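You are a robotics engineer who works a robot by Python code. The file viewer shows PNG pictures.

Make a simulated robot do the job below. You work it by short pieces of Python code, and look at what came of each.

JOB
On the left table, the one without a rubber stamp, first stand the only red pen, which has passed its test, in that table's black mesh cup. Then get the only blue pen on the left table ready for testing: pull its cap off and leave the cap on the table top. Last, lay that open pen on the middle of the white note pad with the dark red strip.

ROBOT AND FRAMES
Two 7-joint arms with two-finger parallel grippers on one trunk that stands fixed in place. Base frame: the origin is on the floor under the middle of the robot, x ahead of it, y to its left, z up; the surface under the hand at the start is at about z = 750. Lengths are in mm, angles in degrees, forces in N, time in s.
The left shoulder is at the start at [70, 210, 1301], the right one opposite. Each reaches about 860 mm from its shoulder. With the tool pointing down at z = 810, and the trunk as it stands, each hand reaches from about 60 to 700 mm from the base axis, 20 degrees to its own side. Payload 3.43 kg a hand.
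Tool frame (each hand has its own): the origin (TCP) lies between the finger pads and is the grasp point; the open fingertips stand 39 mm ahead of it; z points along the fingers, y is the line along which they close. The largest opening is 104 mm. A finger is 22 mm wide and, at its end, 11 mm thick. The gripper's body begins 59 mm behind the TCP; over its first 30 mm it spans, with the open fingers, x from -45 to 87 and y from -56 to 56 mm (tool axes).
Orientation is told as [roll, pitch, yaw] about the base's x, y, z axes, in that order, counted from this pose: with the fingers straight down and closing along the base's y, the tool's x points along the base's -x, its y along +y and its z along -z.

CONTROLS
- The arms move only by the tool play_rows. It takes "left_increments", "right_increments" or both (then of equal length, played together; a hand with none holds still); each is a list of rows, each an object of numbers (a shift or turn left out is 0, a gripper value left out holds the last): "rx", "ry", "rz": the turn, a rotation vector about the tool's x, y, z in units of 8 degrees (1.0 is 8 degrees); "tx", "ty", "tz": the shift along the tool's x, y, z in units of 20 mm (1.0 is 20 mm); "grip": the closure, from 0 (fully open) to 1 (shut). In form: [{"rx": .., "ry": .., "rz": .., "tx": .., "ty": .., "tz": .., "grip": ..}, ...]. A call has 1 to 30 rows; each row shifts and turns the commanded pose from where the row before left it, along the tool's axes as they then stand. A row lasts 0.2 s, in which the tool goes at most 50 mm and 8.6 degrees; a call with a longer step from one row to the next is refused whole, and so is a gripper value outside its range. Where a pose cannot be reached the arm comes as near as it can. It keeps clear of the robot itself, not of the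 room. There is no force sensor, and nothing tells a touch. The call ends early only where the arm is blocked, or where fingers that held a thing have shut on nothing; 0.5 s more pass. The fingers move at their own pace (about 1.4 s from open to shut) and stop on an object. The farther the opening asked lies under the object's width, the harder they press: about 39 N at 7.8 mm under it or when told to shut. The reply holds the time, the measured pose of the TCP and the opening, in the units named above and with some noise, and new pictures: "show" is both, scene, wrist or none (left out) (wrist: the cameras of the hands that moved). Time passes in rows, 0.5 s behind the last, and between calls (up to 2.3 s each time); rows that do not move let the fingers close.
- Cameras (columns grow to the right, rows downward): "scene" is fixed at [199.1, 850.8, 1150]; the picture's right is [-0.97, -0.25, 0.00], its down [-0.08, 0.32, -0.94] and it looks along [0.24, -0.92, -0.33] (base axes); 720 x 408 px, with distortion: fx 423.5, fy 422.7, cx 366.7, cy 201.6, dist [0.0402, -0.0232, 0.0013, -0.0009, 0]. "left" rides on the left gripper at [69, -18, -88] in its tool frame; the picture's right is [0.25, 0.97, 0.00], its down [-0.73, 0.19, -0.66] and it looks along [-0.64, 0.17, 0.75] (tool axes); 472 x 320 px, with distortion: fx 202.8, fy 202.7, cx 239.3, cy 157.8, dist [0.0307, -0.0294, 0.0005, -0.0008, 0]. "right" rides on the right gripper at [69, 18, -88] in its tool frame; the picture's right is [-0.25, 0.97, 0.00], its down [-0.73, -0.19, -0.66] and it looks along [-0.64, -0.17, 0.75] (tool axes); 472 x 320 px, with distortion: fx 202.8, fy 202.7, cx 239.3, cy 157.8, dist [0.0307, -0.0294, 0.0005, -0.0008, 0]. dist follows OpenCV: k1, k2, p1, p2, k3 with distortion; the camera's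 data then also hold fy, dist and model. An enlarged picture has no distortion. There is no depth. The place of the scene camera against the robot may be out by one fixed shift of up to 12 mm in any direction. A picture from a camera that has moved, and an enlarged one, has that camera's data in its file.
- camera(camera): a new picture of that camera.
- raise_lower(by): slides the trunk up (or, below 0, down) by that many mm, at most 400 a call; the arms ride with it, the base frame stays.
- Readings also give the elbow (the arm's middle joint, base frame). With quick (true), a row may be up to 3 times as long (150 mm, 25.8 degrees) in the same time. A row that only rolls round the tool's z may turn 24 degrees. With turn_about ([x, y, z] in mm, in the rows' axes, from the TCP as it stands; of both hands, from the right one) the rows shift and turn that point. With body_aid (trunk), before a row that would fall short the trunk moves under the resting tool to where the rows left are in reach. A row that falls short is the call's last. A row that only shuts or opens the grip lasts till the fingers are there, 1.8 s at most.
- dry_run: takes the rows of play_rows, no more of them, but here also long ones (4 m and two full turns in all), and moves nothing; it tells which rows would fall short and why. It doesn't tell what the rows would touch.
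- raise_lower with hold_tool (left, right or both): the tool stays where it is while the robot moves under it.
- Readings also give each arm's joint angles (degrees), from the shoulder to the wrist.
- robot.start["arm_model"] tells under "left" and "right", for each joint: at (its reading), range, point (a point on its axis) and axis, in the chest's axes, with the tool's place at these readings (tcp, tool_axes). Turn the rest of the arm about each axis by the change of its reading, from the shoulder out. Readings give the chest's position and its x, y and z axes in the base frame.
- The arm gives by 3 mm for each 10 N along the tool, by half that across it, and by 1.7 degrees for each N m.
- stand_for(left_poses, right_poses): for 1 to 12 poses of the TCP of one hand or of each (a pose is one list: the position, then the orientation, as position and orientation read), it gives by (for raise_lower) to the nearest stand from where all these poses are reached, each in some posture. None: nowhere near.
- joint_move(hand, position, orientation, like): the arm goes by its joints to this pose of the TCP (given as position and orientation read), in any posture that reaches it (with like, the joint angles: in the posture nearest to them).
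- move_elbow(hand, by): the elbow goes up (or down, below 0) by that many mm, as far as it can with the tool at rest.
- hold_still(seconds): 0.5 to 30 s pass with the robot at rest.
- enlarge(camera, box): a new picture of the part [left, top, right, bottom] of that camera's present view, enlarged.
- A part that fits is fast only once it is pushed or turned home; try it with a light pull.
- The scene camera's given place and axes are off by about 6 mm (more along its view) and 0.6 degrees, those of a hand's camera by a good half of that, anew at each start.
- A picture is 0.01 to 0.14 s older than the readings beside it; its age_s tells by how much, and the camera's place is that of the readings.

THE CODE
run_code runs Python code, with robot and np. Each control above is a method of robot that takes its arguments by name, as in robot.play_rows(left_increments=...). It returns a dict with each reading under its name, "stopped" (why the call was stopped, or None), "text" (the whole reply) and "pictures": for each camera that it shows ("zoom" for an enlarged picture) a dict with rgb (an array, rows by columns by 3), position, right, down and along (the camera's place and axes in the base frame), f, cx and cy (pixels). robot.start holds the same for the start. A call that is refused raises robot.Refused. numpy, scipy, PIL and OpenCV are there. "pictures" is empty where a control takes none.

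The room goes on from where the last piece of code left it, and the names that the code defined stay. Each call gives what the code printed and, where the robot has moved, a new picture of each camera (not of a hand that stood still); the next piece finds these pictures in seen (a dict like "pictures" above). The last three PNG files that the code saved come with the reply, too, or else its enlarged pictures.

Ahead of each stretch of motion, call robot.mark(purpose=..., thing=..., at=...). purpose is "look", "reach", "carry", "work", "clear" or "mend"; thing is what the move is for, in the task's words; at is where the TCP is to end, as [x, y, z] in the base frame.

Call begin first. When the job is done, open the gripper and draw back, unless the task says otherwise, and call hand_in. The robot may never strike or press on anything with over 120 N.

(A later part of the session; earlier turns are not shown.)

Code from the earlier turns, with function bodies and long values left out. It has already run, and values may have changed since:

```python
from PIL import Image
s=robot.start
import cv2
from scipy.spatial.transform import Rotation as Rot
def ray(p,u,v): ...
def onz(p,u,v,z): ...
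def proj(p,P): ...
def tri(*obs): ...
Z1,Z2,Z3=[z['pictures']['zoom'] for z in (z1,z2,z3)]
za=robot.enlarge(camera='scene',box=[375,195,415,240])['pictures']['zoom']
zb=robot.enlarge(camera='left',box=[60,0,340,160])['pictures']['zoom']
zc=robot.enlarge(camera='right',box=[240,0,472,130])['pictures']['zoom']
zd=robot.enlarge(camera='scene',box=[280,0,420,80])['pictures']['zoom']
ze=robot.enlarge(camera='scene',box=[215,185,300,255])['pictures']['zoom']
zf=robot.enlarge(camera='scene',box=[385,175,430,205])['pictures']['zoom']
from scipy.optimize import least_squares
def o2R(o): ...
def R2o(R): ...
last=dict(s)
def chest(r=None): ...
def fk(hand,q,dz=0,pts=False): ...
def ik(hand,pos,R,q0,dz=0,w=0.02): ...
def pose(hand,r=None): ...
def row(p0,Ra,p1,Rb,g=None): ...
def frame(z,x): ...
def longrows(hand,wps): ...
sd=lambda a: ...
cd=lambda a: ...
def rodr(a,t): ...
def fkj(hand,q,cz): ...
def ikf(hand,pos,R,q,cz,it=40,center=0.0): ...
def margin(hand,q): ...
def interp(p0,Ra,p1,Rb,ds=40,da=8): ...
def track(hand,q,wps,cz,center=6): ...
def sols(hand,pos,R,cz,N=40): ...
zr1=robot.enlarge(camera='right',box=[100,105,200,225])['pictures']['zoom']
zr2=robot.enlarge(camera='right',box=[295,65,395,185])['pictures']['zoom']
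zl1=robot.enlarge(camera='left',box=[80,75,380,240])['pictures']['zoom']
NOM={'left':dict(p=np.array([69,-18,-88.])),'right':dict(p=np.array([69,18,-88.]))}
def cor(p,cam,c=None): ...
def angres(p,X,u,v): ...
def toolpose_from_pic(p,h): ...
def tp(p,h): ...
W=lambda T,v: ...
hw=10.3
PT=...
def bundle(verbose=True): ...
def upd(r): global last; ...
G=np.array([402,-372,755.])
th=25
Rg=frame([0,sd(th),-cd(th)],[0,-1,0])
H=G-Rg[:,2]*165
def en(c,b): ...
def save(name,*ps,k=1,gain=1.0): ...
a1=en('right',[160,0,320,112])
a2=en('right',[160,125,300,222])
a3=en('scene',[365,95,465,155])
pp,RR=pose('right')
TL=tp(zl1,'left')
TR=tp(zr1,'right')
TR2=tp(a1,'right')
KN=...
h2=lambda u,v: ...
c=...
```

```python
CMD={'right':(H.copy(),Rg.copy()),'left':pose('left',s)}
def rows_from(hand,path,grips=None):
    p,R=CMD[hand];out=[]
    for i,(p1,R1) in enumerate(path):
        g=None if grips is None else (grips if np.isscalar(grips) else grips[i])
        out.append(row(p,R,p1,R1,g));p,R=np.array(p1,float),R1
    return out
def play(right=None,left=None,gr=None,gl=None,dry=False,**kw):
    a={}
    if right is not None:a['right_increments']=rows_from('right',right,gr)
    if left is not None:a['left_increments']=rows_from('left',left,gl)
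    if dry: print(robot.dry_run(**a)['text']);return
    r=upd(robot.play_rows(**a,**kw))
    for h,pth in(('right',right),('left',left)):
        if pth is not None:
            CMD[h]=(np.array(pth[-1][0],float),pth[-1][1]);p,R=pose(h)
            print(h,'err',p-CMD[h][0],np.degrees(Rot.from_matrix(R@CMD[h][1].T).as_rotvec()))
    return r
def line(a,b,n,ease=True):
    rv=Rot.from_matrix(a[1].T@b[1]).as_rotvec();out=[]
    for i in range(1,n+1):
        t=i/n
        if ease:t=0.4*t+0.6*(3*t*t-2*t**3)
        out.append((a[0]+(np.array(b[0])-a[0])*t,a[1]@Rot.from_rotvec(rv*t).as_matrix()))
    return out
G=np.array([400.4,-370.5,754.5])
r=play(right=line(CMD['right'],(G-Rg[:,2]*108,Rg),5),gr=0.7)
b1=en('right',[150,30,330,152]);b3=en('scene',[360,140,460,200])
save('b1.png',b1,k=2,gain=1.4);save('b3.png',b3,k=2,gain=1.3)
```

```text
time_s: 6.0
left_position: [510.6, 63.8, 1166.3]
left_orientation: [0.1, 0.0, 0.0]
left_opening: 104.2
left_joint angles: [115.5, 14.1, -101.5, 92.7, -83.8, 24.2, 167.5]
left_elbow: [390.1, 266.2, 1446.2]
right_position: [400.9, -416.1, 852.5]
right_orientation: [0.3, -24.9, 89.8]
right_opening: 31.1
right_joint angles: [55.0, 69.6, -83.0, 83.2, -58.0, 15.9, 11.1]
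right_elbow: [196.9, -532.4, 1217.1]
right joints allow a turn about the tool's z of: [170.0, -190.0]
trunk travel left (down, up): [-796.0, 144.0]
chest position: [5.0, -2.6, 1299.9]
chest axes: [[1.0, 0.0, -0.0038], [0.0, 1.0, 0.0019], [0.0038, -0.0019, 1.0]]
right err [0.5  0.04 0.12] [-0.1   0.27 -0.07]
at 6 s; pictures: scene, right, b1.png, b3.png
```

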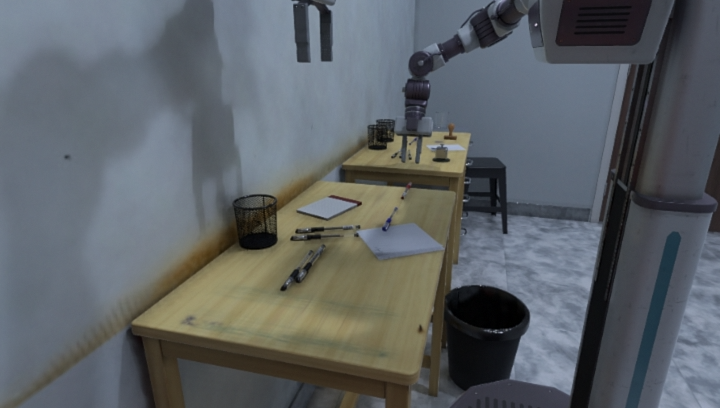

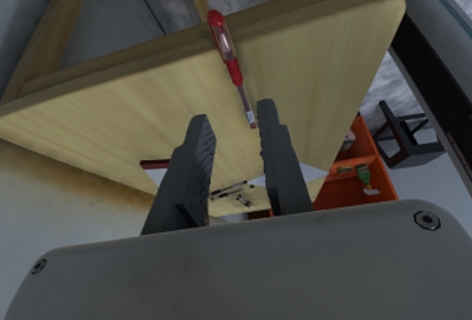

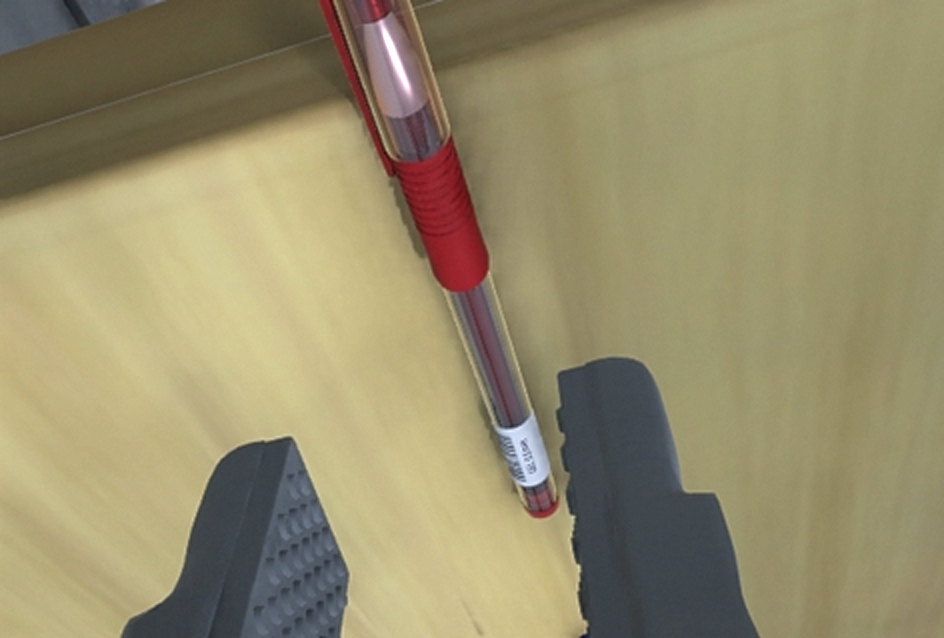

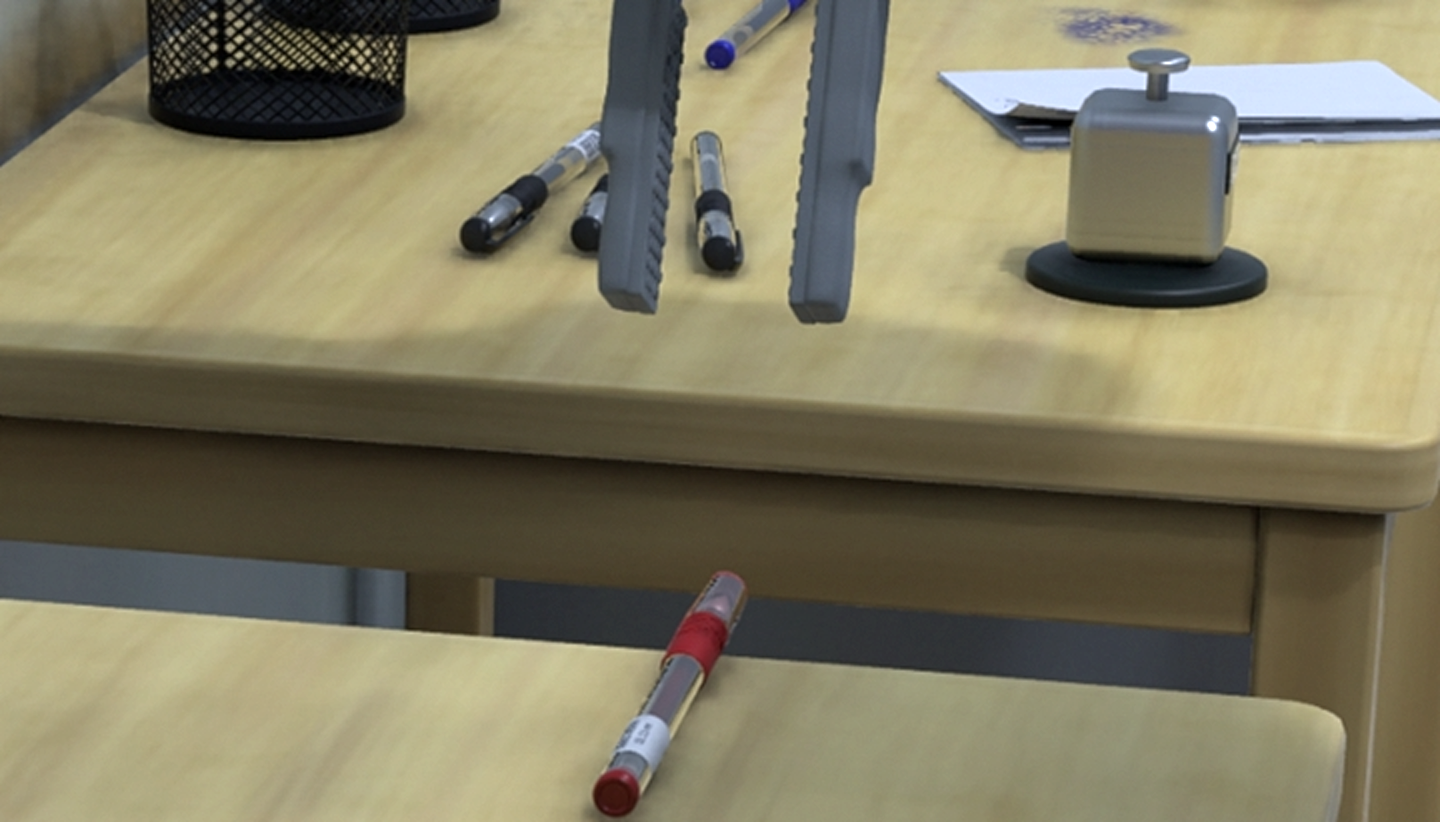

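```python
T=tp(b1,'right');print(T[0])
L=lambda T,X:T[1].T@(X-T[0])
def onplane(p,u,v,P0,n):
    o,d=ray(p,u,v);return o+d*((P0-o)@n)/(d@n)
cb1=cor(b1,'right');cb3=cor(b3,'scene')
for qa,qb in(((292,436),(656,313)),((558,372),(799,323))):
    Xk,e=tri((cb1,*h2(*qa)),(cb3,*h2(*qb)));print(Xk,L(T,Xk),e,L(T,onplane(cb1,*h2(*qa),W(T,[hw,0,0]),T[1][:,0])),L(T,onplane(cb3,*h2(*qb),W(T,[hw,0,0]),T[1][:,0])))
print(L(T,onplane(cb1,*h2(350,577),W(T,[-hw,0,0]),T[1][:,0])))
for n,q in dict(capend=(424,158),gripend=(463,272),tail=(540,502)).items():print(n,onz(cb1,*h2(*q),754))
print(tri((cb1,*h2(540,502)),(cb3,*h2(617,793))))
b4=en('scene',[385,105,445,170]);save('b4.png',b4,k=2,gain=1.4)
```

```text
[ 400.85 -417.02  854.  ]
[ 417.58 -413.97  823.9 ] [  9.84 -16.92  28.5 ] [0.6, 0.6] [ 10.3  -17.09  26.99] [ 10.3  -16.41  28.7 ]
[ 384.58 -413.14  823.75] [ 9.23 16.07 29.19] [0.3, 0.3] [10.3  15.91 26.85] [10.3  16.17 29.03]
[-10.3  -16.56  25.09]
capend [ 401.29 -389.8   754.  ]
gripend [ 401.12 -363.03  754.  ]
tail [ 400.99 -279.58  754.  ]
(array([ 400.05, -280.67,  754.44]), [0.9, 0.9])
at 6 s; pictures: b4.png
```

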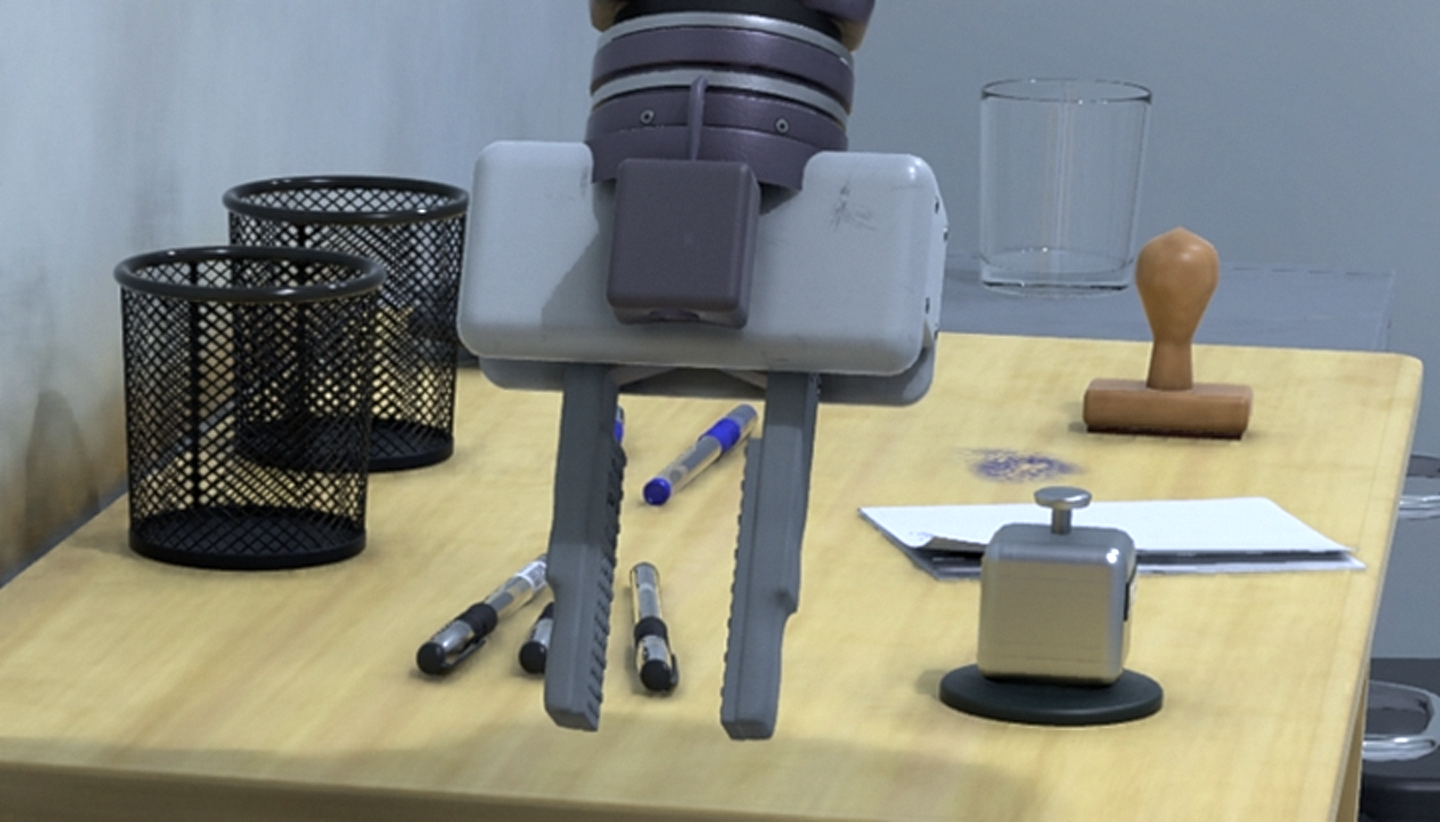

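```python
def fix(p,h,T):
    p['position']=W(T,NOM[h]['p']);p['right'],p['down'],p['along']=(T[1]@NOM[h]['M']).T;return p
TL=(np.array([510.6,63.8,1166.3]),o2R([0.05,0,0]));TR=pose('right',s);TR2=(np.array([401.5,-441.4,904.7]),o2R([0.1,-25.07,89.85]));TR3=pose('right')
for p in(zb,zl1):fix(p,'left',TL)
for p in(zc,zr1,zr2):fix(p,'right',TR)
for p in(a1,a2):fix(p,'right',TR2)
fix(b1,'right',TR3)
def en(c,b):
    p=robot.enlarge(camera=c,box=b)['pictures']['zoom']
    return p if c=='scene' else fix(p,c,pose(c))
KN=[('scene',zd,209,313,W(TL,[-hw,-52,38.7]),.0012),('scene',zd,263,314,W(TL,[hw,-52,38.7]),.0012),('scene',zd,517,333,W(TR,[-hw,-52,38.7]),.0012),('scene',zd,556,334,W(TR,[hw,-52,38.7]),.0012),
('right',zr1,263,30,W(TR,[hw,-52.7,38.7]),.006),('right',zr1,298,92,W(TR,[-hw,-52.7,38.7]),.006),('right',zr2,149,35,W(TR,[hw,52.7,38.7]),.006),('right',zr2,151,112,W(TR,[-hw,52.7,38.7]),.006),
('left',zl1,121,48,W(TL,[hw,-52.9,38.7]),.006),('left',zl1,121,96,W(TL,[-hw,-52.9,38.7]),.006),('left',zl1,368,109,W(TL,[hw,52.9,38.7]),.006),('left',zl1,348,146,W(TL,[-hw,52.9,38.7]),.006),
('scene',a3,223,360,W(TR2,[hw,-52.7,38.7]),.001),('scene',a3,455,373,W(TR2,[hw,52.7,38.7]),.001)]
PT['rtail'].append(('right',b1,*h2(540,502)))
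PT['f1']=[('right',b1,*h2(292,436)),('scene',b3,*h2(656,313))]
X=bundle()
for p,qs in((a1,dict(capend=(437,250),gripend=(468,362),tail=(541,602))),(b1,dict(capend=(424,150),gripend=(463,272),tail=(540,502)))):
    for n,q in qs.items():print(n,onz(cor(p,'right'),*h2(*q),754.5))
print('tail dia',23.5/b3['f']*np.linalg.norm(X['rtail']-b3['position']))
```

```text
scene [-2.6   7.29  2.77 -0.12 -0.55 -0.22] [2.98 3.4  3.4  0.15 0.15 0.16]
left [ 1.77 -4.96  2.36  0.12  0.09  0.05] [0.77 0.76 1.19 0.17 0.21 0.18]
right [ 3.64  3.28 -1.69  0.02 -0.24 -0.08] [0.72 0.65 1.02 0.11 0.15 0.13]
padA [ 648.89 -105.42  756.4 ] [1.16 1.53 1.22] [0.6, 0.7, 0.2]
padB [549.76 -70.89 756.54] [1.03 1.38 1.22] [0.3, 0.3, 0.3, 0.2]
padC [ 500.09 -210.37  756.8 ] [0.84 1.22 1.07] [0.6, 0.7, 0.2]
padD [ 599.03 -244.43  757.5 ] [1.2  1.69 1.41] [0.7, 0.3, 0.8]
k1 [596.17  19.58 752.97] [1.36 1.74 1.57] [0.6, 0.8, 0.8]
k2 [589.73  59.53 752.59] [1.39 1.68 1.58] [0.2, 0.9, 0.7]
k3 [504.05  79.73 753.62] [1.25 1.64 1.43] [0.2, 0.4, 0.6, 0.2]
k4 [519.4  111.02 753.53] [1.31 1.69 1.49] [0.2, 0.3, 0.4, 0.3]
paper1 [461.79 -26.84 749.82] [1.82 2.99 1.56] [1.7, 1.7]
btail [ 399.68 -186.82  754.24] [0.87 1.7  1.02] [0.3, 0.3]
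rtail [ 400.36 -280.76  754.02] [0.66 1.36 0.92] [0.2, 0.4, 0.6]
f1 [ 417.61 -414.01  823.78] [0.72 1.32 0.88] [0.0, 0.0]
cost 12.123802097336728
capend [ 400.6  -390.97  754.5 ]
gripend [ 400.95 -364.31  754.5 ]
tail [ 400.32 -281.14  754.5 ]
capend [ 400.6  -391.61  754.5 ]
gripend [ 400.84 -363.56  754.5 ]
tail [ 400.69 -280.6   754.5 ]
tail dia 9.857499460305295
at 6 s; pictures: none, as the robot has not moved
```

```python
robot.mark(purpose='reach',thing='red pen',at=[400.5,-380.5,775.5])
P1=np.array([400.4,-380.5,777.6]);P2=np.array([400.4,-380.5,775.5])
path=line(CMD['right'],(P1,Rg),6)+[(P1+(P2-P1)*.5,Rg),(P2,Rg),(P2,Rg),(P2,Rg)]
r=play(right=path,gr=[.78]*6+[.84,.88,1,1])
c1=en('right',[150,60,330,182]);c3=en('scene',[380,165,435,205])
save('c1.png',c1,k=2,gain=1.4);save('c3.png',c3,gain=1.3)
```

```text
time_s: 9.0
left_position: [510.6, 63.8, 1166.3]
left_orientation: [0.1, 0.0, 0.0]
left_opening: 104.2
left_joint angles: [115.5, 14.0, -101.5, 92.7, -83.8, 24.2, 167.5]
left_elbow: [390.1, 266.2, 1446.2]
right_position: [400.6, -380.4, 775.2]
right_orientation: [0.1, -25.0, 90.1]
right_opening: 10.5
right_joint angles: [47.0, 61.4, -84.0, 76.5, -49.0, 13.2, 10.2]
right_elbow: [215.3, -506.1, 1171.1]
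right joints allow a turn about the tool's z of: [180.0, -200.0]
trunk travel left (down, up): [-796.0, 144.0]
chest position: [5.0, -2.4, 1299.9]
chest axes: [[1.0, 0.0, -0.0038], [0.0, 1.0, 0.0017], [0.0038, -0.0017, 1.0]]
right err [ 0.2  0.1 -0.3] [-0.    0.09  0.14]
at 9 s; pictures: scene, right, c1.png, c3.png
```

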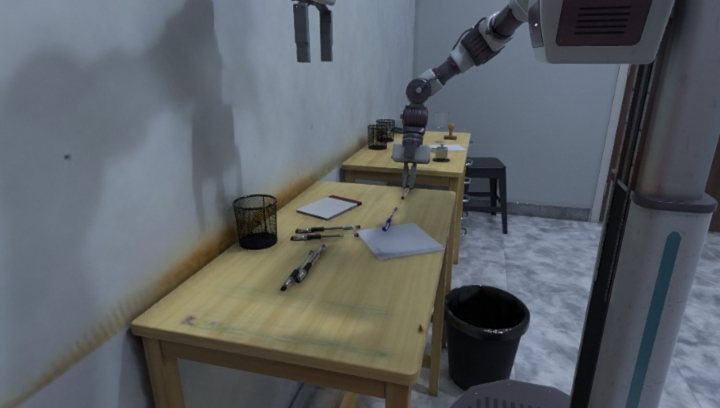

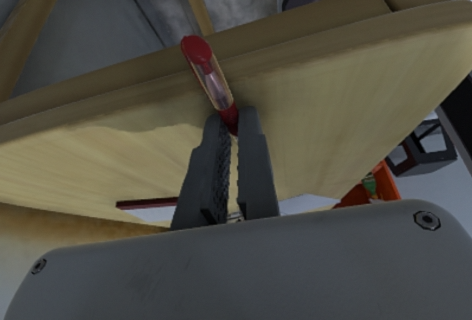

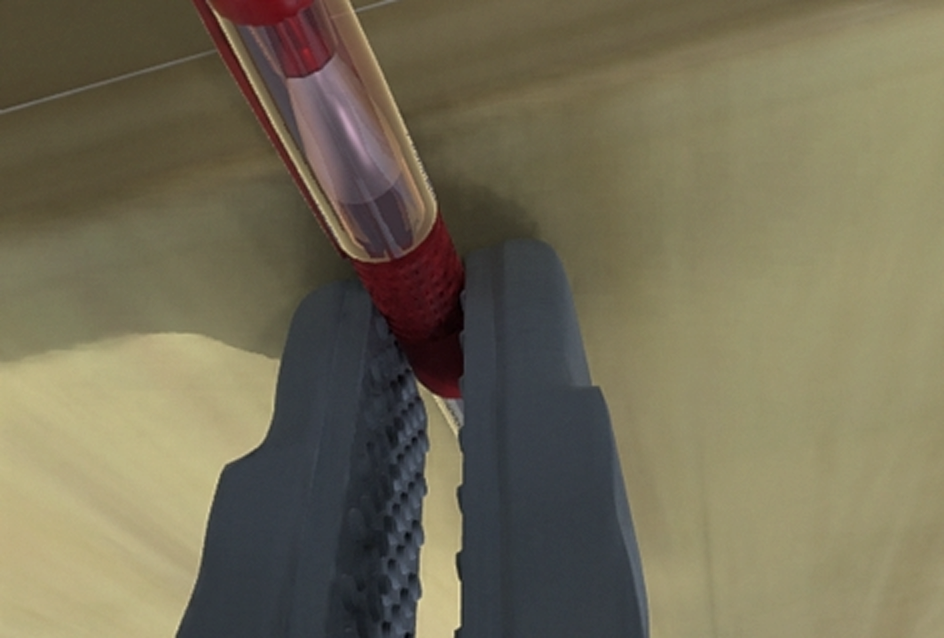

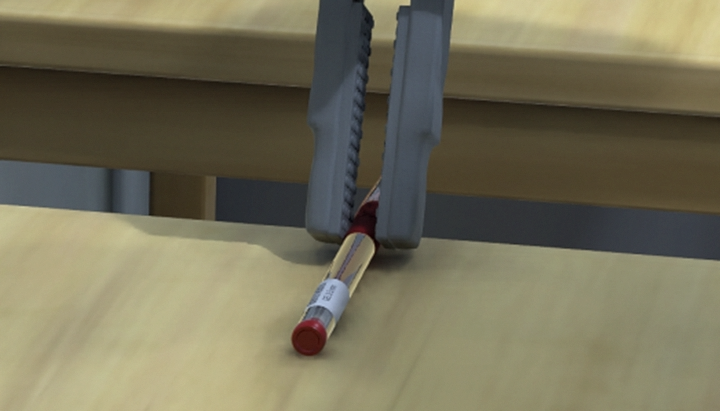

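```python
T=pose('right');cc1=cor(c1,'right');cc3=cor(c3,'scene')
print('tip',L(T,onplane(cc1,*h2(467,254),W(T,[hw,0,0]),T[1][:,0])),L(T,onplane(cc3,388,249,W(T,[hw,0,0]),T[1][:,0])))
print('tail now',onz(cc3,309,338,754.2))
# rim fit
rim=[('scene',ze,q) for q in[(217,111),(470,90),(340,142),(350,58),(250,132),(430,124),(260,75),(430,65)]]+[('left',zb,q) for q in[(257,211),(325,211),(291,243),(291,180)]]+[('right',zc,q) for q in[(357,215),(465,165),(385,237),(440,149)]]+[('right',a2,h2(*q)) for q in[(175,605),(360,590),(268,615),(268,582)]]
def f(x):
    return [np.linalg.norm(onz(cor(p,c),*q,x[2])[:2]-x[:2])-x[3] for c,p,q in rim]*np.array([abs(ray(cor(p,c),*q)[1][2]) for c,p,q in rim])
rr=least_squares(f,[650,85,845,42]);print('rim',rr.x,rr.fun)
CUP=rr.x
print('base',[onz(cor(ze,'scene'),*q,749) for q in[(253,346),(478,330),(355,381)]])
print('table back edge',onz(cor(a2,'right'),*h2(8,341),749),onz(cor(a2,'right'),*h2(378,526),749))
TAIL=L(T,np.array([400.4,-279.5,754.2]));CAPT=L(T,np.array([400.6,-432,755.]));print(TAIL,CAPT)
```

```text
tip [10.3   5.23 22.25] [10.3   6.65 22.8 ]
tail now [ 399.57 -280.57  754.2 ]
rim [653.54  85.95 843.28  45.41] [-0.18 -0.27  0.75  0.46 -0.49  0.37  0.21 -0.46 -0.38 -0.48  0.4   0.42  0.21  0.08 -0.21 -0.25 -0.22 -0.12  0.49  0.  ]
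base [array([689.15, 106.78, 749.  ]), array([614.61,  71.89, 749.  ]), array([637.67, 123.83, 749.  ])]
table back edge [701.24 -67.48 749.  ] [697.41 384.4  749.  ]
[-82.57  -0.08  61.67] [55.3  0.1 -3.5]
at 9 s; pictures: none, as the robot has not moved
```

```python
def bez(P,t):
    P=[np.array(p,float) for p in P]
    while len(P)>1:P=[a+(b-a)*t for a,b in zip(P,P[1:])]
    return P[0]
def ss(t):t=np.clip(t,0,1);return 3*t*t-2*t**3
def ez(t):t=np.clip(t,0,1);return .4*t+.6*ss(t)
def slerp(Ra,Rb,t):return Ra@Rot.from_rotvec(Rot.from_matrix(Ra.T@Rb).as_rotvec()*t).as_matrix()
def steps(hand,path):
    rs=rows_from(hand,path);return max(np.linalg.norm([r['tx'],r['ty'],r['tz']])*20 for r in rs),max(np.linalg.norm([r['rx'],r['ry'],r['rz']])*8 for r in rs)
az=60;lam=17;hdir=np.array([cd(az),sd(az),0])
Rc=frame(hdir*cd(25+lam)-np.array([0,0,sd(25+lam)]),[0,0,1])
tail_f=np.r_[CUP[:2],756.]+hdir*26
up=np.array([0,0,cd(lam)])-hdir*sd(lam)
tail_h=tail_f+up*(866-756)/up[2]
t0=W(CMD['right'],TAIL);N=18
path=[]
for i in range(1,N+1):
    t=ez(i/N);R=slerp(Rg,Rc,ez((i-1.5)/(N-3)))
    tl=bez([t0,t0+[0,0,130],tail_h-hdir*130+[0,0,25],tail_h],t)
    path.append((tl-R@TAIL,R))
q=np.array(last['right_joint angles'])
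for p,R in path:
    q,n=ikf('right',p,R,q,1300,15,4);P=fkj('right',q,1300)[3]
    print(W((p,R),TAIL).round(),p.round(),P[5].round(),P[4].round(),round(n,1),round(margin('right',q)))
print(steps('right',path))
play(right=path,dry=True)
```

```text
[ 401. -279.  765.] [ 401. -380.  786.] [ 401. -464.  967.] [ 398. -480. 1041.] 0.0 34
[ 403. -277.  778.] [ 405. -377.  800.] [ 404. -460.  981.] [ 400. -477. 1055.] 0.0 33
[ 407. -271.  793.] [ 417. -371.  817.] [ 411. -451. 1000.] [ 405. -470. 1073.] 0.0 32
[ 414. -261.  809.] [ 434. -359.  837.] [ 421. -436. 1020.] [ 413. -457. 1092.] 0.0 31
[ 425. -247.  824.] [ 455. -340.  857.] [ 433. -414. 1041.] [ 423. -438. 1112.] 0.0 31
[ 439. -227.  838.] [ 479. -313.  878.] [ 448. -386. 1061.] [ 436. -414. 1131.] 0.0 31
[ 457. -203.  851.] [ 506. -280.  899.] [ 463. -353. 1080.] [ 450. -384. 1147.] 0.0 31
[ 478. -174.  861.] [ 532. -240.  918.] [ 479. -315. 1096.] [ 465. -351. 1161.] 0.0 32
[ 501. -142.  868.] [ 558. -196.  936.] [ 495. -275. 1108.] [ 480. -314. 1171.] 0.0 33
[ 525. -109.  874.] [ 580. -149.  951.] [ 510. -234. 1117.] [ 494. -278. 1177.] 0.0 36
[548. -75. 877.] [ 599. -102.  962.] [ 523. -196. 1121.] [ 507. -242. 1179.] 0.0 38
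[571. -43. 878.] [614. -59. 970.] [ 535. -160. 1122.] [ 518. -209. 1178.] 0.0 42
[591. -12. 877.] [625. -19. 974.] [ 545. -129. 1121.] [ 527. -179. 1174.] 0.0 45
[609.  15. 875.] [633.  14. 976.] [ 554. -102. 1117.] [ 534. -154. 1168.] 0.0 47
[624.  37. 873.] [639.  42. 975.] [ 562.  -81. 1112.] [ 540. -133. 1163.] 0.0 43
[636.  56. 870.] [643.  63. 973.] [ 568.  -64. 1107.] [ 545. -116. 1157.] 0.0 40
[644.  70. 868.] [649.  78. 971.] [ 575.  -51. 1104.] [ 551. -103. 1154.] 0.0 37
[650.  79. 866.] [655.  87. 969.] [ 580.  -41. 1102.] [ 556.  -92. 1152.] 0.0 35
(np.float64(54.02059198817831), np.float64(13.463099763081546))
every row is in reach
at 9 s; pictures: scene
```

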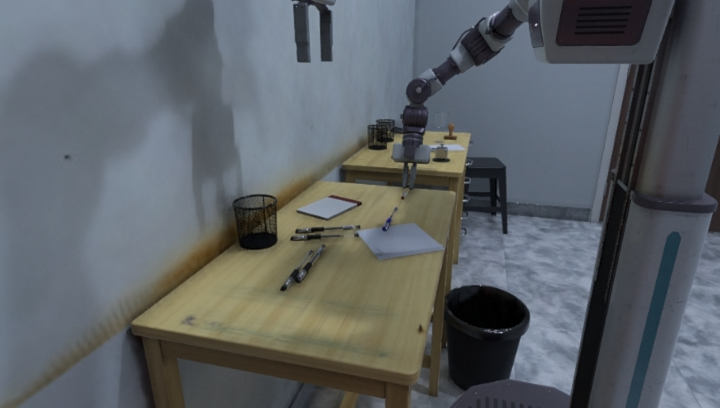

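```python
az=48;lam=17;hdir=np.array([cd(az),sd(az),0])
Rc=frame(hdir*cd(25+lam)-np.array([0,0,sd(25+lam)]),[0,0,1])
tail_f=np.r_[CUP[:2],756.]-hdir*25
tail_h=np.r_[CUP[:2],864.]-hdir*12
N=24;path=[]
for i in range(1,N+1):
    t=ez(i/N);u=np.clip((i-1.5)/(N-2),0,1);R=slerp(Rg,Rc,.6*u+.4*ss(u))
    tl=bez([t0,t0+[0,0,130],tail_h-np.array([60,110,-35]),tail_h],t)
    path.append((tl-R@TAIL,R))
RL=frame([0,-sd(25),-cd(25)],[0,1,0])
CMD['left']=(np.array([510.6,63.8,1166.3]),o2R([0,0,0]))
LR=(np.array([440,90,990.]),RL)
lpath=line(CMD['left'],LR,18)+[LR]*(N-18)
q=np.array(last['right_joint angles']);ql=np.array(last['left_joint angles'])
for (p,R),(pl_,Rl_) in zip(path,lpath):
    q,n=ikf('right',p,R,q,1300,15,4);P=fkj('right',q,1300)[3]
    ql,nl=ikf('left',pl_,Rl_,ql,1300,15,4);Pl=fkj('left',ql,1300)[3]
    print(W((p,R),TAIL).round(),p.round(),P[5].round(),round(n,1),round(margin('right',q)),'|',Pl[5].round(),Pl[3].round(),round(nl,1),round(margin('left',ql)), round(max(W((p,R),[x,y,-59])[0] for x in(-30,30) for y in(-56,56))))
print(steps('right',path),steps('left',lpath),ql)
for o in track('left',ql,[((440,-50,870),RL),((440,20,870),RL),((420,210,775),RL)],1300):print(o)
play(right=path,left=lpath,dry=True)
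print(robot.dry_run(left_increments=longrows('left',[LR,((440,-50,870),RL),((440,20,870),RL),((420,210,775),RL)]))['text'])
```

```text
[ 401. -279.  762.] [ 401. -380.  783.] [ 401. -464.  964.] 0.0 34 | [ 507.   67. 1361.] [ 390.  268. 1448.] 0.1 3 457
[ 402. -278.  771.] [ 404. -379.  793.] [ 403. -462.  975.] 0.0 33 | [ 502.   70. 1354.] [ 388.  275. 1448.] 0.1 6 461
[ 404. -276.  782.] [ 411. -375.  806.] [ 406. -455.  989.] 0.0 33 | [ 496.   75. 1346.] [ 388.  283. 1446.] 0.1 9 469
[ 407. -271.  794.] [ 420. -370.  820.] [ 411. -446. 1004.] 0.0 32 | [ 489.   81. 1336.] [ 387.  292. 1442.] 0.1 11 479
[ 412. -264.  806.] [ 432. -361.  835.] [ 418. -434. 1020.] 0.0 31 | [ 483.   87. 1325.] [ 387.  303. 1436.] 0.1 14 490
[ 419. -255.  818.] [ 445. -349.  851.] [ 425. -418. 1037.] 0.0 31 | [ 476.   95. 1313.] [ 387.  314. 1428.] 0.1 16 502
[ 428. -242.  829.] [ 460. -333.  867.] [ 434. -400. 1053.] 0.0 30 | [ 469.  103. 1300.] [ 386.  325. 1419.] 0.1 18 516
[ 439. -227.  840.] [ 477. -313.  883.] [ 444. -378. 1069.] 0.0 29 | [ 463.  111. 1286.] [ 386.  336. 1408.] 0.1 20 529
[ 452. -209.  850.] [ 495. -289.  898.] [ 455. -353. 1083.] 0.0 28 | [ 457.  120. 1272.] [ 385.  347. 1396.] 0.1 22 543
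[ 467. -189.  858.] [ 514. -263.  912.] [ 466. -325. 1096.] 0.0 28 | [ 453.  129. 1258.] [ 384.  358. 1383.] 0.0 24 557
[ 483. -166.  865.] [ 533. -233.  926.] [ 477. -296. 1107.] 0.0 28 | [ 449.  137. 1244.] [ 382.  369. 1370.] 0.0 26 570
[ 500. -143.  871.] [ 552. -202.  937.] [ 489. -266. 1116.] 0.0 28 | [ 446.  145. 1230.] [ 379.  378. 1357.] 0.0 27 581
[ 518. -118.  875.] [ 570. -169.  948.] [ 499. -235. 1122.] 0.0 29 | [ 444.  152. 1217.] [ 377.  387. 1344.] 0.0 26 591
[536. -92. 878.] [ 587. -136.  956.] [ 510. -204. 1127.] 0.0 31 | [ 442.  158. 1205.] [ 374.  394. 1332.] 0.0 26 599
[553. -67. 880.] [ 602. -103.  963.] [ 519. -175. 1130.] 0.0 33 | [ 441.  164. 1194.] [ 371.  400. 1322.] 0.0 27 605
[570. -43. 880.] [616. -72. 968.] [ 527. -147. 1130.] 0.0 36 | [ 441.  168. 1184.] [ 369.  404. 1313.] 0.0 27 623
[585. -20. 880.] [627. -42. 972.] [ 534. -122. 1129.] 0.0 38 | [ 440.  172. 1176.] [ 367.  408. 1305.] 0.0 27 639
[599.   0. 878.] [635. -14. 973.] [ 540. -100. 1126.] 0.0 41 | [ 440.  174. 1171.] [ 365.  410. 1299.] 0.0 28 651
[611.  19. 876.] [642.  10. 974.] [ 544.  -80. 1123.] 0.0 45 | [ 440.  174. 1171.] [ 365.  411. 1296.] 0.0 28 661
[621.  36. 874.] [647.  32. 974.] [ 547.  -64. 1118.] 0.0 42 | [ 440.  174. 1171.] [ 364.  411. 1294.] 0.0 28 668
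[630.  50. 871.] [649.  50. 972.] [ 549.  -50. 1113.] 0.0 40 | [ 440.  174. 1171.] [ 364.  412. 1292.] 0.0 28 673
[637.  61. 868.] [651.  65. 971.] [ 551.  -40. 1108.] 0.0 38 | [ 440.  174. 1171.] [ 364.  412. 1290.] 0.0 28 675
[642.  70. 866.] [651.  76. 969.] [ 551.  -32. 1103.] 0.0 37 | [ 440.  174. 1171.] [ 363.  412. 1289.] 0.0 28 676
[646.  77. 864.] [652.  84. 967.] [ 553.  -26. 1100.] 0.0 36 | [ 440.  174. 1171.] [ 363.  412. 1287.] 0.0 28 678
(np.float64(38.79824635766789), np.float64(7.98893866322226)) (np.float64(13.806231749896249), np.float64(6.674850496077992)) [  88.74   39.6  -102.46  116.12  -54.27   -0.19   74.48]
(array([  71.52,   15.97, -102.04,   94.34,  -49.12,  -12.06,   70.81]), np.float64(0.022323678885274194), np.float64(30.721548324843653), array([ 400.4 ,  278.07, 1183.46]))
(array([  70.81,   26.81, -100.99,  100.07,  -49.16,  -10.97,   65.34]), np.float64(0.018555702229411965), np.float64(34.830043928934224), array([ 380.97,  342.51, 1186.23]))
(array([ 57.16,  47.9 , -99.63,  90.01, -39.98,  -0.92,  34.31]), np.float64(0.014915538258347674), np.float64(36.39402528631644), array([ 286.79,  452.34, 1154.89]))
every row is in reach
every row is in reach
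at 9 s; pictures: scene
```

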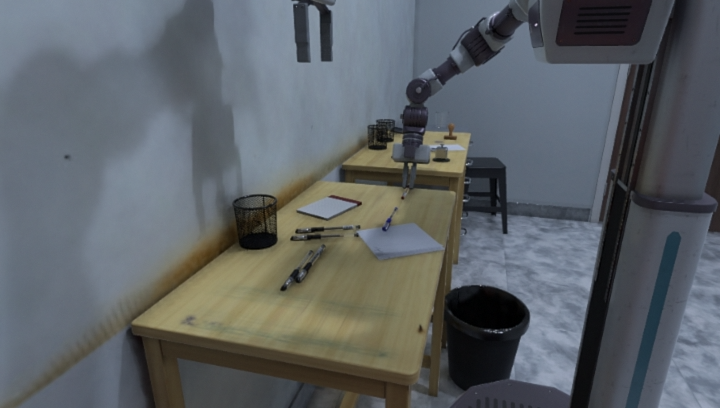

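```python
LR=(np.array([425,80,985.]),RL)
lpath=line(CMD['left'],LR,18)+[LR]*(N-18)
robot.mark(purpose='carry',thing='red pen',at=(tail_f-Rc@TAIL).round().tolist())
r=play(right=path,left=lpath,gr=1,gl=.65)
d1=en('right',[130,10,330,146]);d3=en('scene',[190,90,320,250]);d2=en('left',[130,0,350,150])
save('d1.png',d1,k=2,gain=1.4);save('d3.png',d3,k=2,gain=1.5);save('d2.png',d2,k=2,gain=1.3)
```

```text
time_s: 15.0
left_position: [423.1, 78.5, 985.6]
left_orientation: [0.2, -25.2, -89.9]
left_opening: 35.8
left_joint angles: [94.8, 37.1, -113.4, 120.8, -45.4, -3.1, 79.5]
left_elbow: [368.0, 402.2, 1313.1]
right_position: [650.7, 84.8, 968.1]
right_orientation: [0.0, 47.8, -132.1]
right_opening: 10.5
right_joint angles: [76.3, 13.5, -98.5, 76.3, -26.5, -17.7, -88.0]
right_elbow: [410.9, -263.7, 1212.6]
left joints allow a turn about the tool's z of: [250.0, -90.0]
right joints allow a turn about the tool's z of: [270.0, -120.0]
trunk travel left (down, up): [-796.0, 144.0]
chest position: [7.5, 0.3, 1300.6]
chest axes: [[1.0, 0.0, -0.0045], [0.0, 1.0, -0.0006], [0.0045, 0.0006, 1.0]]
right err [-1.17  0.82  1.47] [-0.15  0.13 -0.1 ]
left err [-1.9 -1.5  0.6] [-0.2  -0.18  0.18]
at 15 s; pictures: scene, right, left, d1.png, d3.png, d2.png
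```

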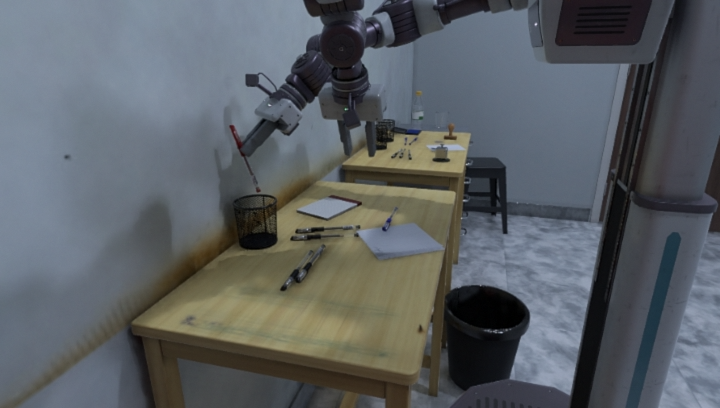

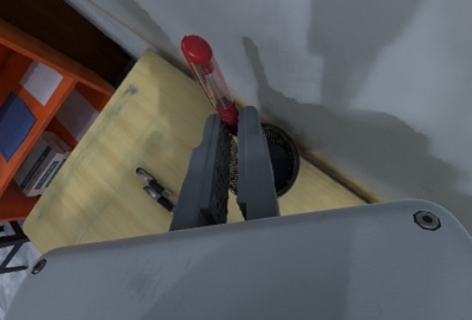

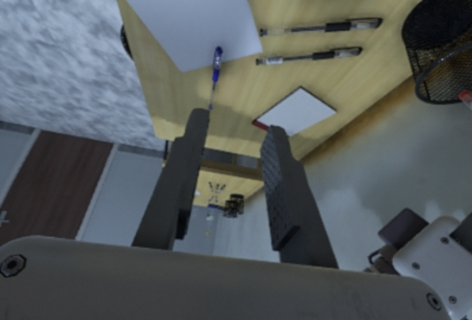

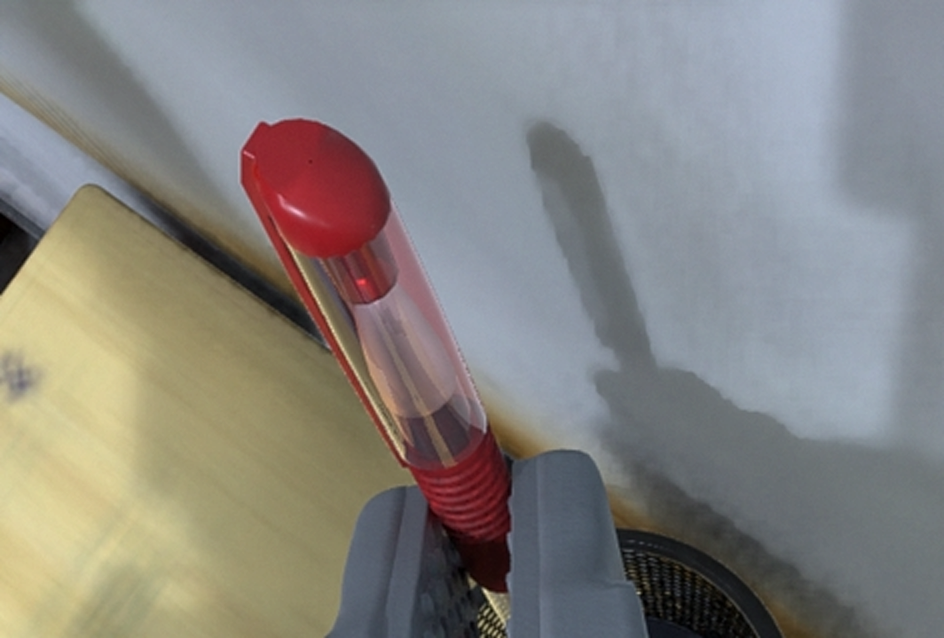

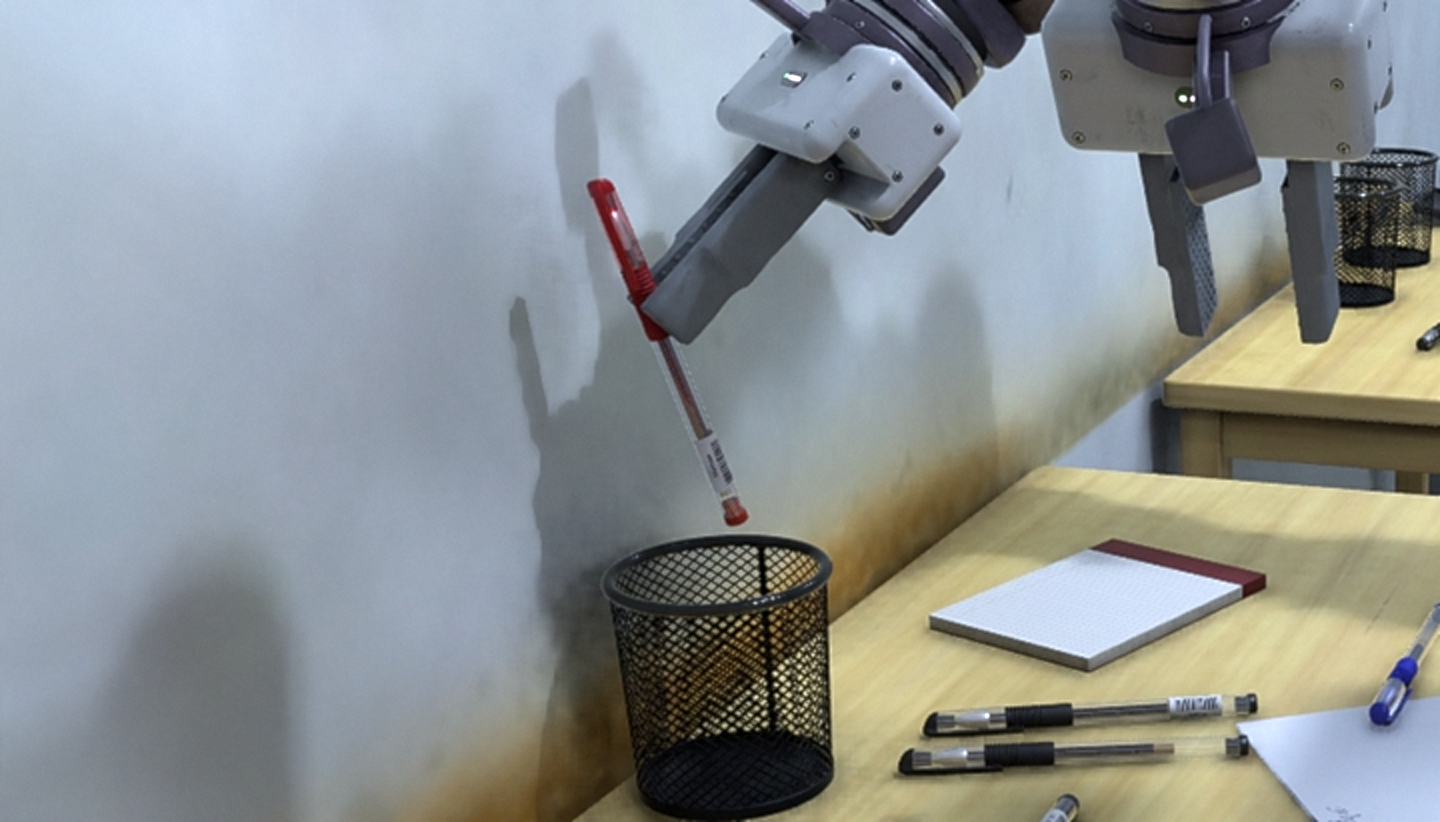

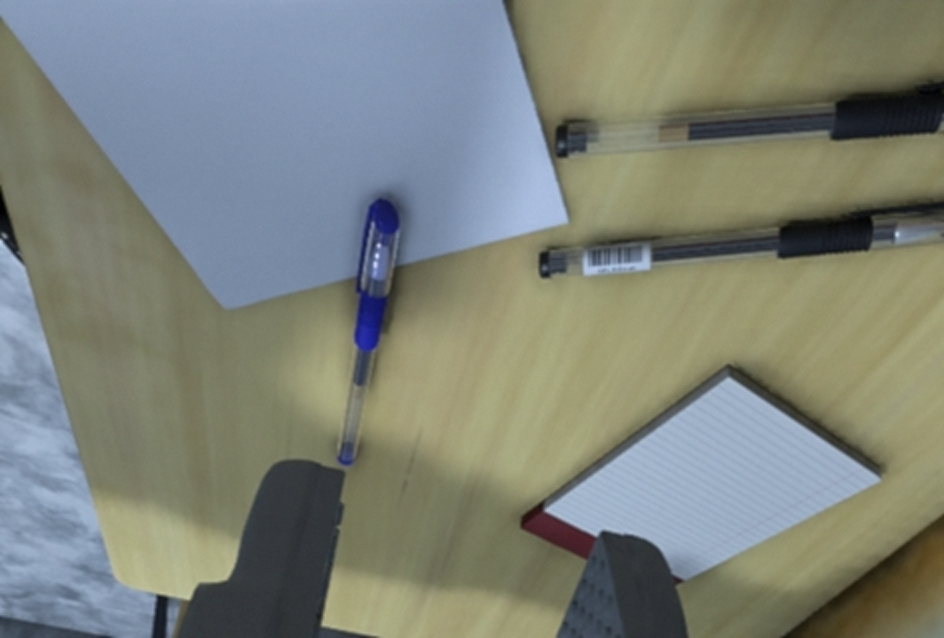

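```python
T=pose('right');cd3=cor(d3,'scene')
pt=proj(cd3,W(T,TAIL))*2+.5;print(pt,(736,520),proj(cd3,W(T,CAPT))*2+.5,(598,181))
cs=cor(fix(dict(seen['right']),'right',T),'right');print('rim in right cam',[proj(cs,np.r_[CUP[0]+45.4*cd(a),CUP[1]+45.4*sd(a),843.3]).round() for a in range(0,360,45)])
if np.linalg.norm(pt-[736,520])<15:
    F=(tail_f-Rc@TAIL+[0.5,-0.5,-1],Rc)
    r=play(right=line(CMD['right'],F,7),gr=1)
    e3=en('scene',[205,150,315,255]);save('e3.png',e3,k=2,gain=1.8)
    print(W(pose('right'),TAIL))
```

```text
[745.23 519.28] (736, 520) [601.66 175.31] (598, 181)
rim in right cam [array([282., 129.]), array([253., 123.]), array([228., 138.]), array([221., 165.]), array([235., 191.]), array([264., 200.]), array([291., 185.]), array([298., 155.])]
time_s: 16.9
left_position: [423.3, 79.0, 985.8]
left_orientation: [0.2, -25.2, -90.0]
left_opening: 35.8
left_joint angles: [94.9, 37.1, -113.4, 120.7, -45.4, -3.0, 79.4]
left_elbow: [368.0, 402.2, 1313.1]
right_position: [642.1, 73.1, 857.7]
right_orientation: [0.0, 47.8, -132.0]
right_opening: 10.5
right_joint angles: [65.4, 10.5, -103.3, 63.8, -13.9, -13.0, -97.5]
right_elbow: [389.5, -244.7, 1145.7]
right joints allow a turn about the tool's z of: [250.0, -110.0]
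trunk travel left (down, up): [-796.0, 144.0]
chest position: [7.5, 0.4, 1300.6]
chest axes: [[1.0, 0.0, -0.0045], [0.0, 1.0, -0.0007], [0.0045, 0.0007, 1.0]]
right err [-1.57 -0.72  0.07] [-0.15  0.13  0.  ]
[635.5   65.89 755.1 ]
at 17 s; pictures: scene, right, e3.png
```

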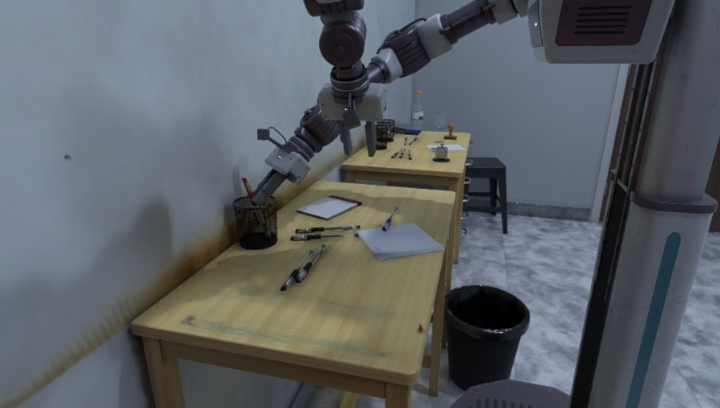

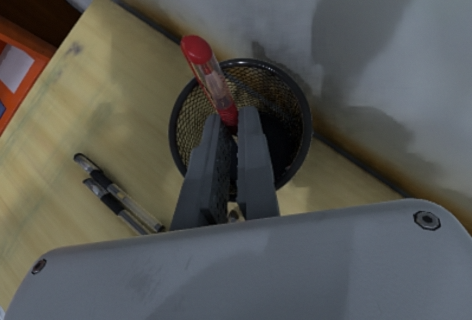

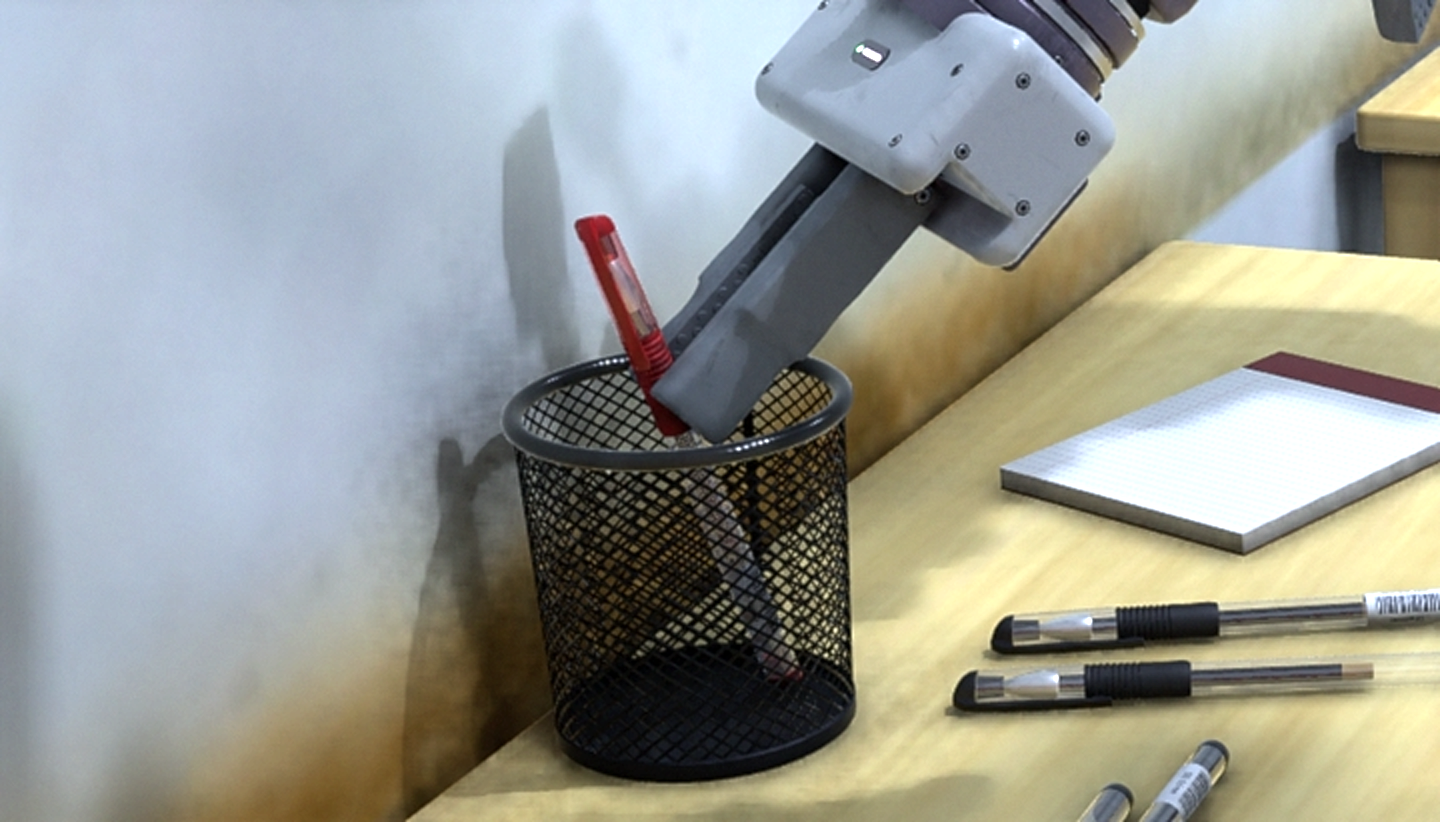

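```python
PT['padA'].append(('left',d2,*h2(881,480)));PT['padB'].append(('left',d2,*h2(729,377)));PT['padC'].append(('left',d2,*h2(520,528)))
PT['paper1'].append(('left',d2,*h2(568,223)))
PT['paper2']=[('left',d2,*h2(226,309)),('scene',za,533,256),('right',a2,*h2(877,124))]
PT['btail'].append(('left',d2,*h2(346,459)))
PT['bcap']=[('left',d2,*h2(382,210)),('scene',za,257,310)]
PT['bcapend']=[('left',d2,*h2(375,286)),('scene',za,288,262),('right',a2,*h2(716,214))]
PT['bgripend']=[('left',d2,*h2(367,340)),('scene',za,308,227),('right',a2,*h2(708,180))]
X=bundle()
TLd=(np.array([423.2,78.7,985.7]),o2R([0.2,-25.2,-89.95]));cd2=cor(d2,'left')
print('left tips',L(TLd,onplane(cd2,*h2(345,471),W(TLd,[hw,0,0]),TLd[1][:,0])),L(TLd,onplane(cd2,*h2(601,531),W(TLd,[hw,0,0]),TLd[1][:,0])))
```

```text
scene [-2.11  3.56  7.59 -0.23 -0.52 -0.42] [2.5  2.87 2.12 0.15 0.13 0.11]
left [ 1.95 -4.48  2.51  0.41  0.04 -0.13] [0.7  0.74 1.05 0.15 0.13 0.15]
right [ 3.53  3.14 -1.59 -0.01 -0.18 -0.25] [0.71 0.67 0.98 0.11 0.11 0.11]
padA [ 647.17 -106.81  757.6 ] [0.84 1.12 1.02] [0.5, 1.1, 0.1, 1.0]
padB [548.55 -72.27 757.84] [0.69 0.92 0.96] [0.2, 0.5, 0.4, 0.3, 0.4]
padC [ 499.29 -211.51  758.02] [0.64 1.   0.86] [0.4, 0.5, 0.4, 0.1]
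padD [ 597.73 -245.05  758.55] [1.13 1.7  1.37] [1.1, 0.6, 1.3]
k1 [594.35  18.27 754.39] [0.99 1.35 1.32] [0.6, 0.7, 0.9]
k2 [587.89  58.07 754.08] [1.01 1.27 1.32] [0.3, 1.2, 0.9]
k3 [502.71  77.67 755.06] [0.84 1.21 1.17] [0.4, 0.8, 0.6, 0.2]
k4 [517.94 108.93 755.  ] [0.87 1.2  1.21] [0.3, 0.7, 0.5, 0.2]
paper1 [461.92 -30.46 750.84] [0.92 1.46 1.2 ] [1.2, 2.6, 1.5]
btail [ 399.34 -189.39  755.62] [0.65 1.32 0.84] [0.5, 0.4, 0.3]
rtail [ 400.09 -282.58  755.3 ] [0.58 1.16 0.76] [0.3, 0.3, 0.5]
f1 [ 417.34 -415.04  824.7 ] [0.71 1.3  0.86] [0.1, 0.1]
paper2 [ 339.05 -113.44  751.42] [0.68 1.3  0.9 ] [0.3, 0.4, 0.5]
bcap [398.02 -39.52 759.22] [0.99 2.19 1.69] [0.9, 0.9]
bcapend [398.77 -76.29 757.44] [0.7  1.35 0.96] [0.4, 0.6, 0.5]
bgripend [ 399.23 -105.33  756.35] [0.64 1.29 0.91] [0.2, 0.2, 0.3]
cost 17.70436414683425
left tips [ 10.3  -19.14  26.18] [10.3  18.81 26.21]
at 17 s; pictures: none, as the robot has not moved
```

```python
Bk=(CMD['right'][0]-Rc[:,2]*45+[0,0,10],Rc)
robot.mark(purpose='clear',thing='red pen',at=Bk[0].round().tolist())
r=play(right=[CMD['right']]*2+line(CMD['right'],Bk,3),gr=.76)
e3=en('scene',[205,150,315,255]);save('e3.png',e3,k=2,gain=1.8)
```

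```text
time_s: 18.6
left_position: [423.3, 78.8, 985.8]
left_orientation: [0.2, -25.2, -90.0]
left_opening: 35.8
left_joint angles: [94.9, 37.2, -113.3, 120.7, -45.4, -2.9, 79.4]
left_elbow: [368.0, 402.2, 1313.1]
right_position: [621.1, 48.4, 898.5]
right_orientation: [0.0, 47.8, -132.1]
right_opening: 25.1
right_joint angles: [69.8, 18.5, -103.7, 79.6, -16.5, -19.4, -93.5]
right_elbow: [395.1, -295.8, 1176.1]
right joints allow a turn about the tool's z of: [290.0, -110.0]
trunk travel left (down, up): [-796.0, 144.0]
chest position: [7.3, 0.2, 1300.5]
chest axes: [[1.0, 0.0, -0.0044], [-0.0001, 1.0, -0.0005], [0.0044, 0.0005, 1.0]]
right err [-0.2  -0.57  0.76] [-0.15  0.13 -0.1 ]
at 19 s; pictures: scene, right, e3.png
```

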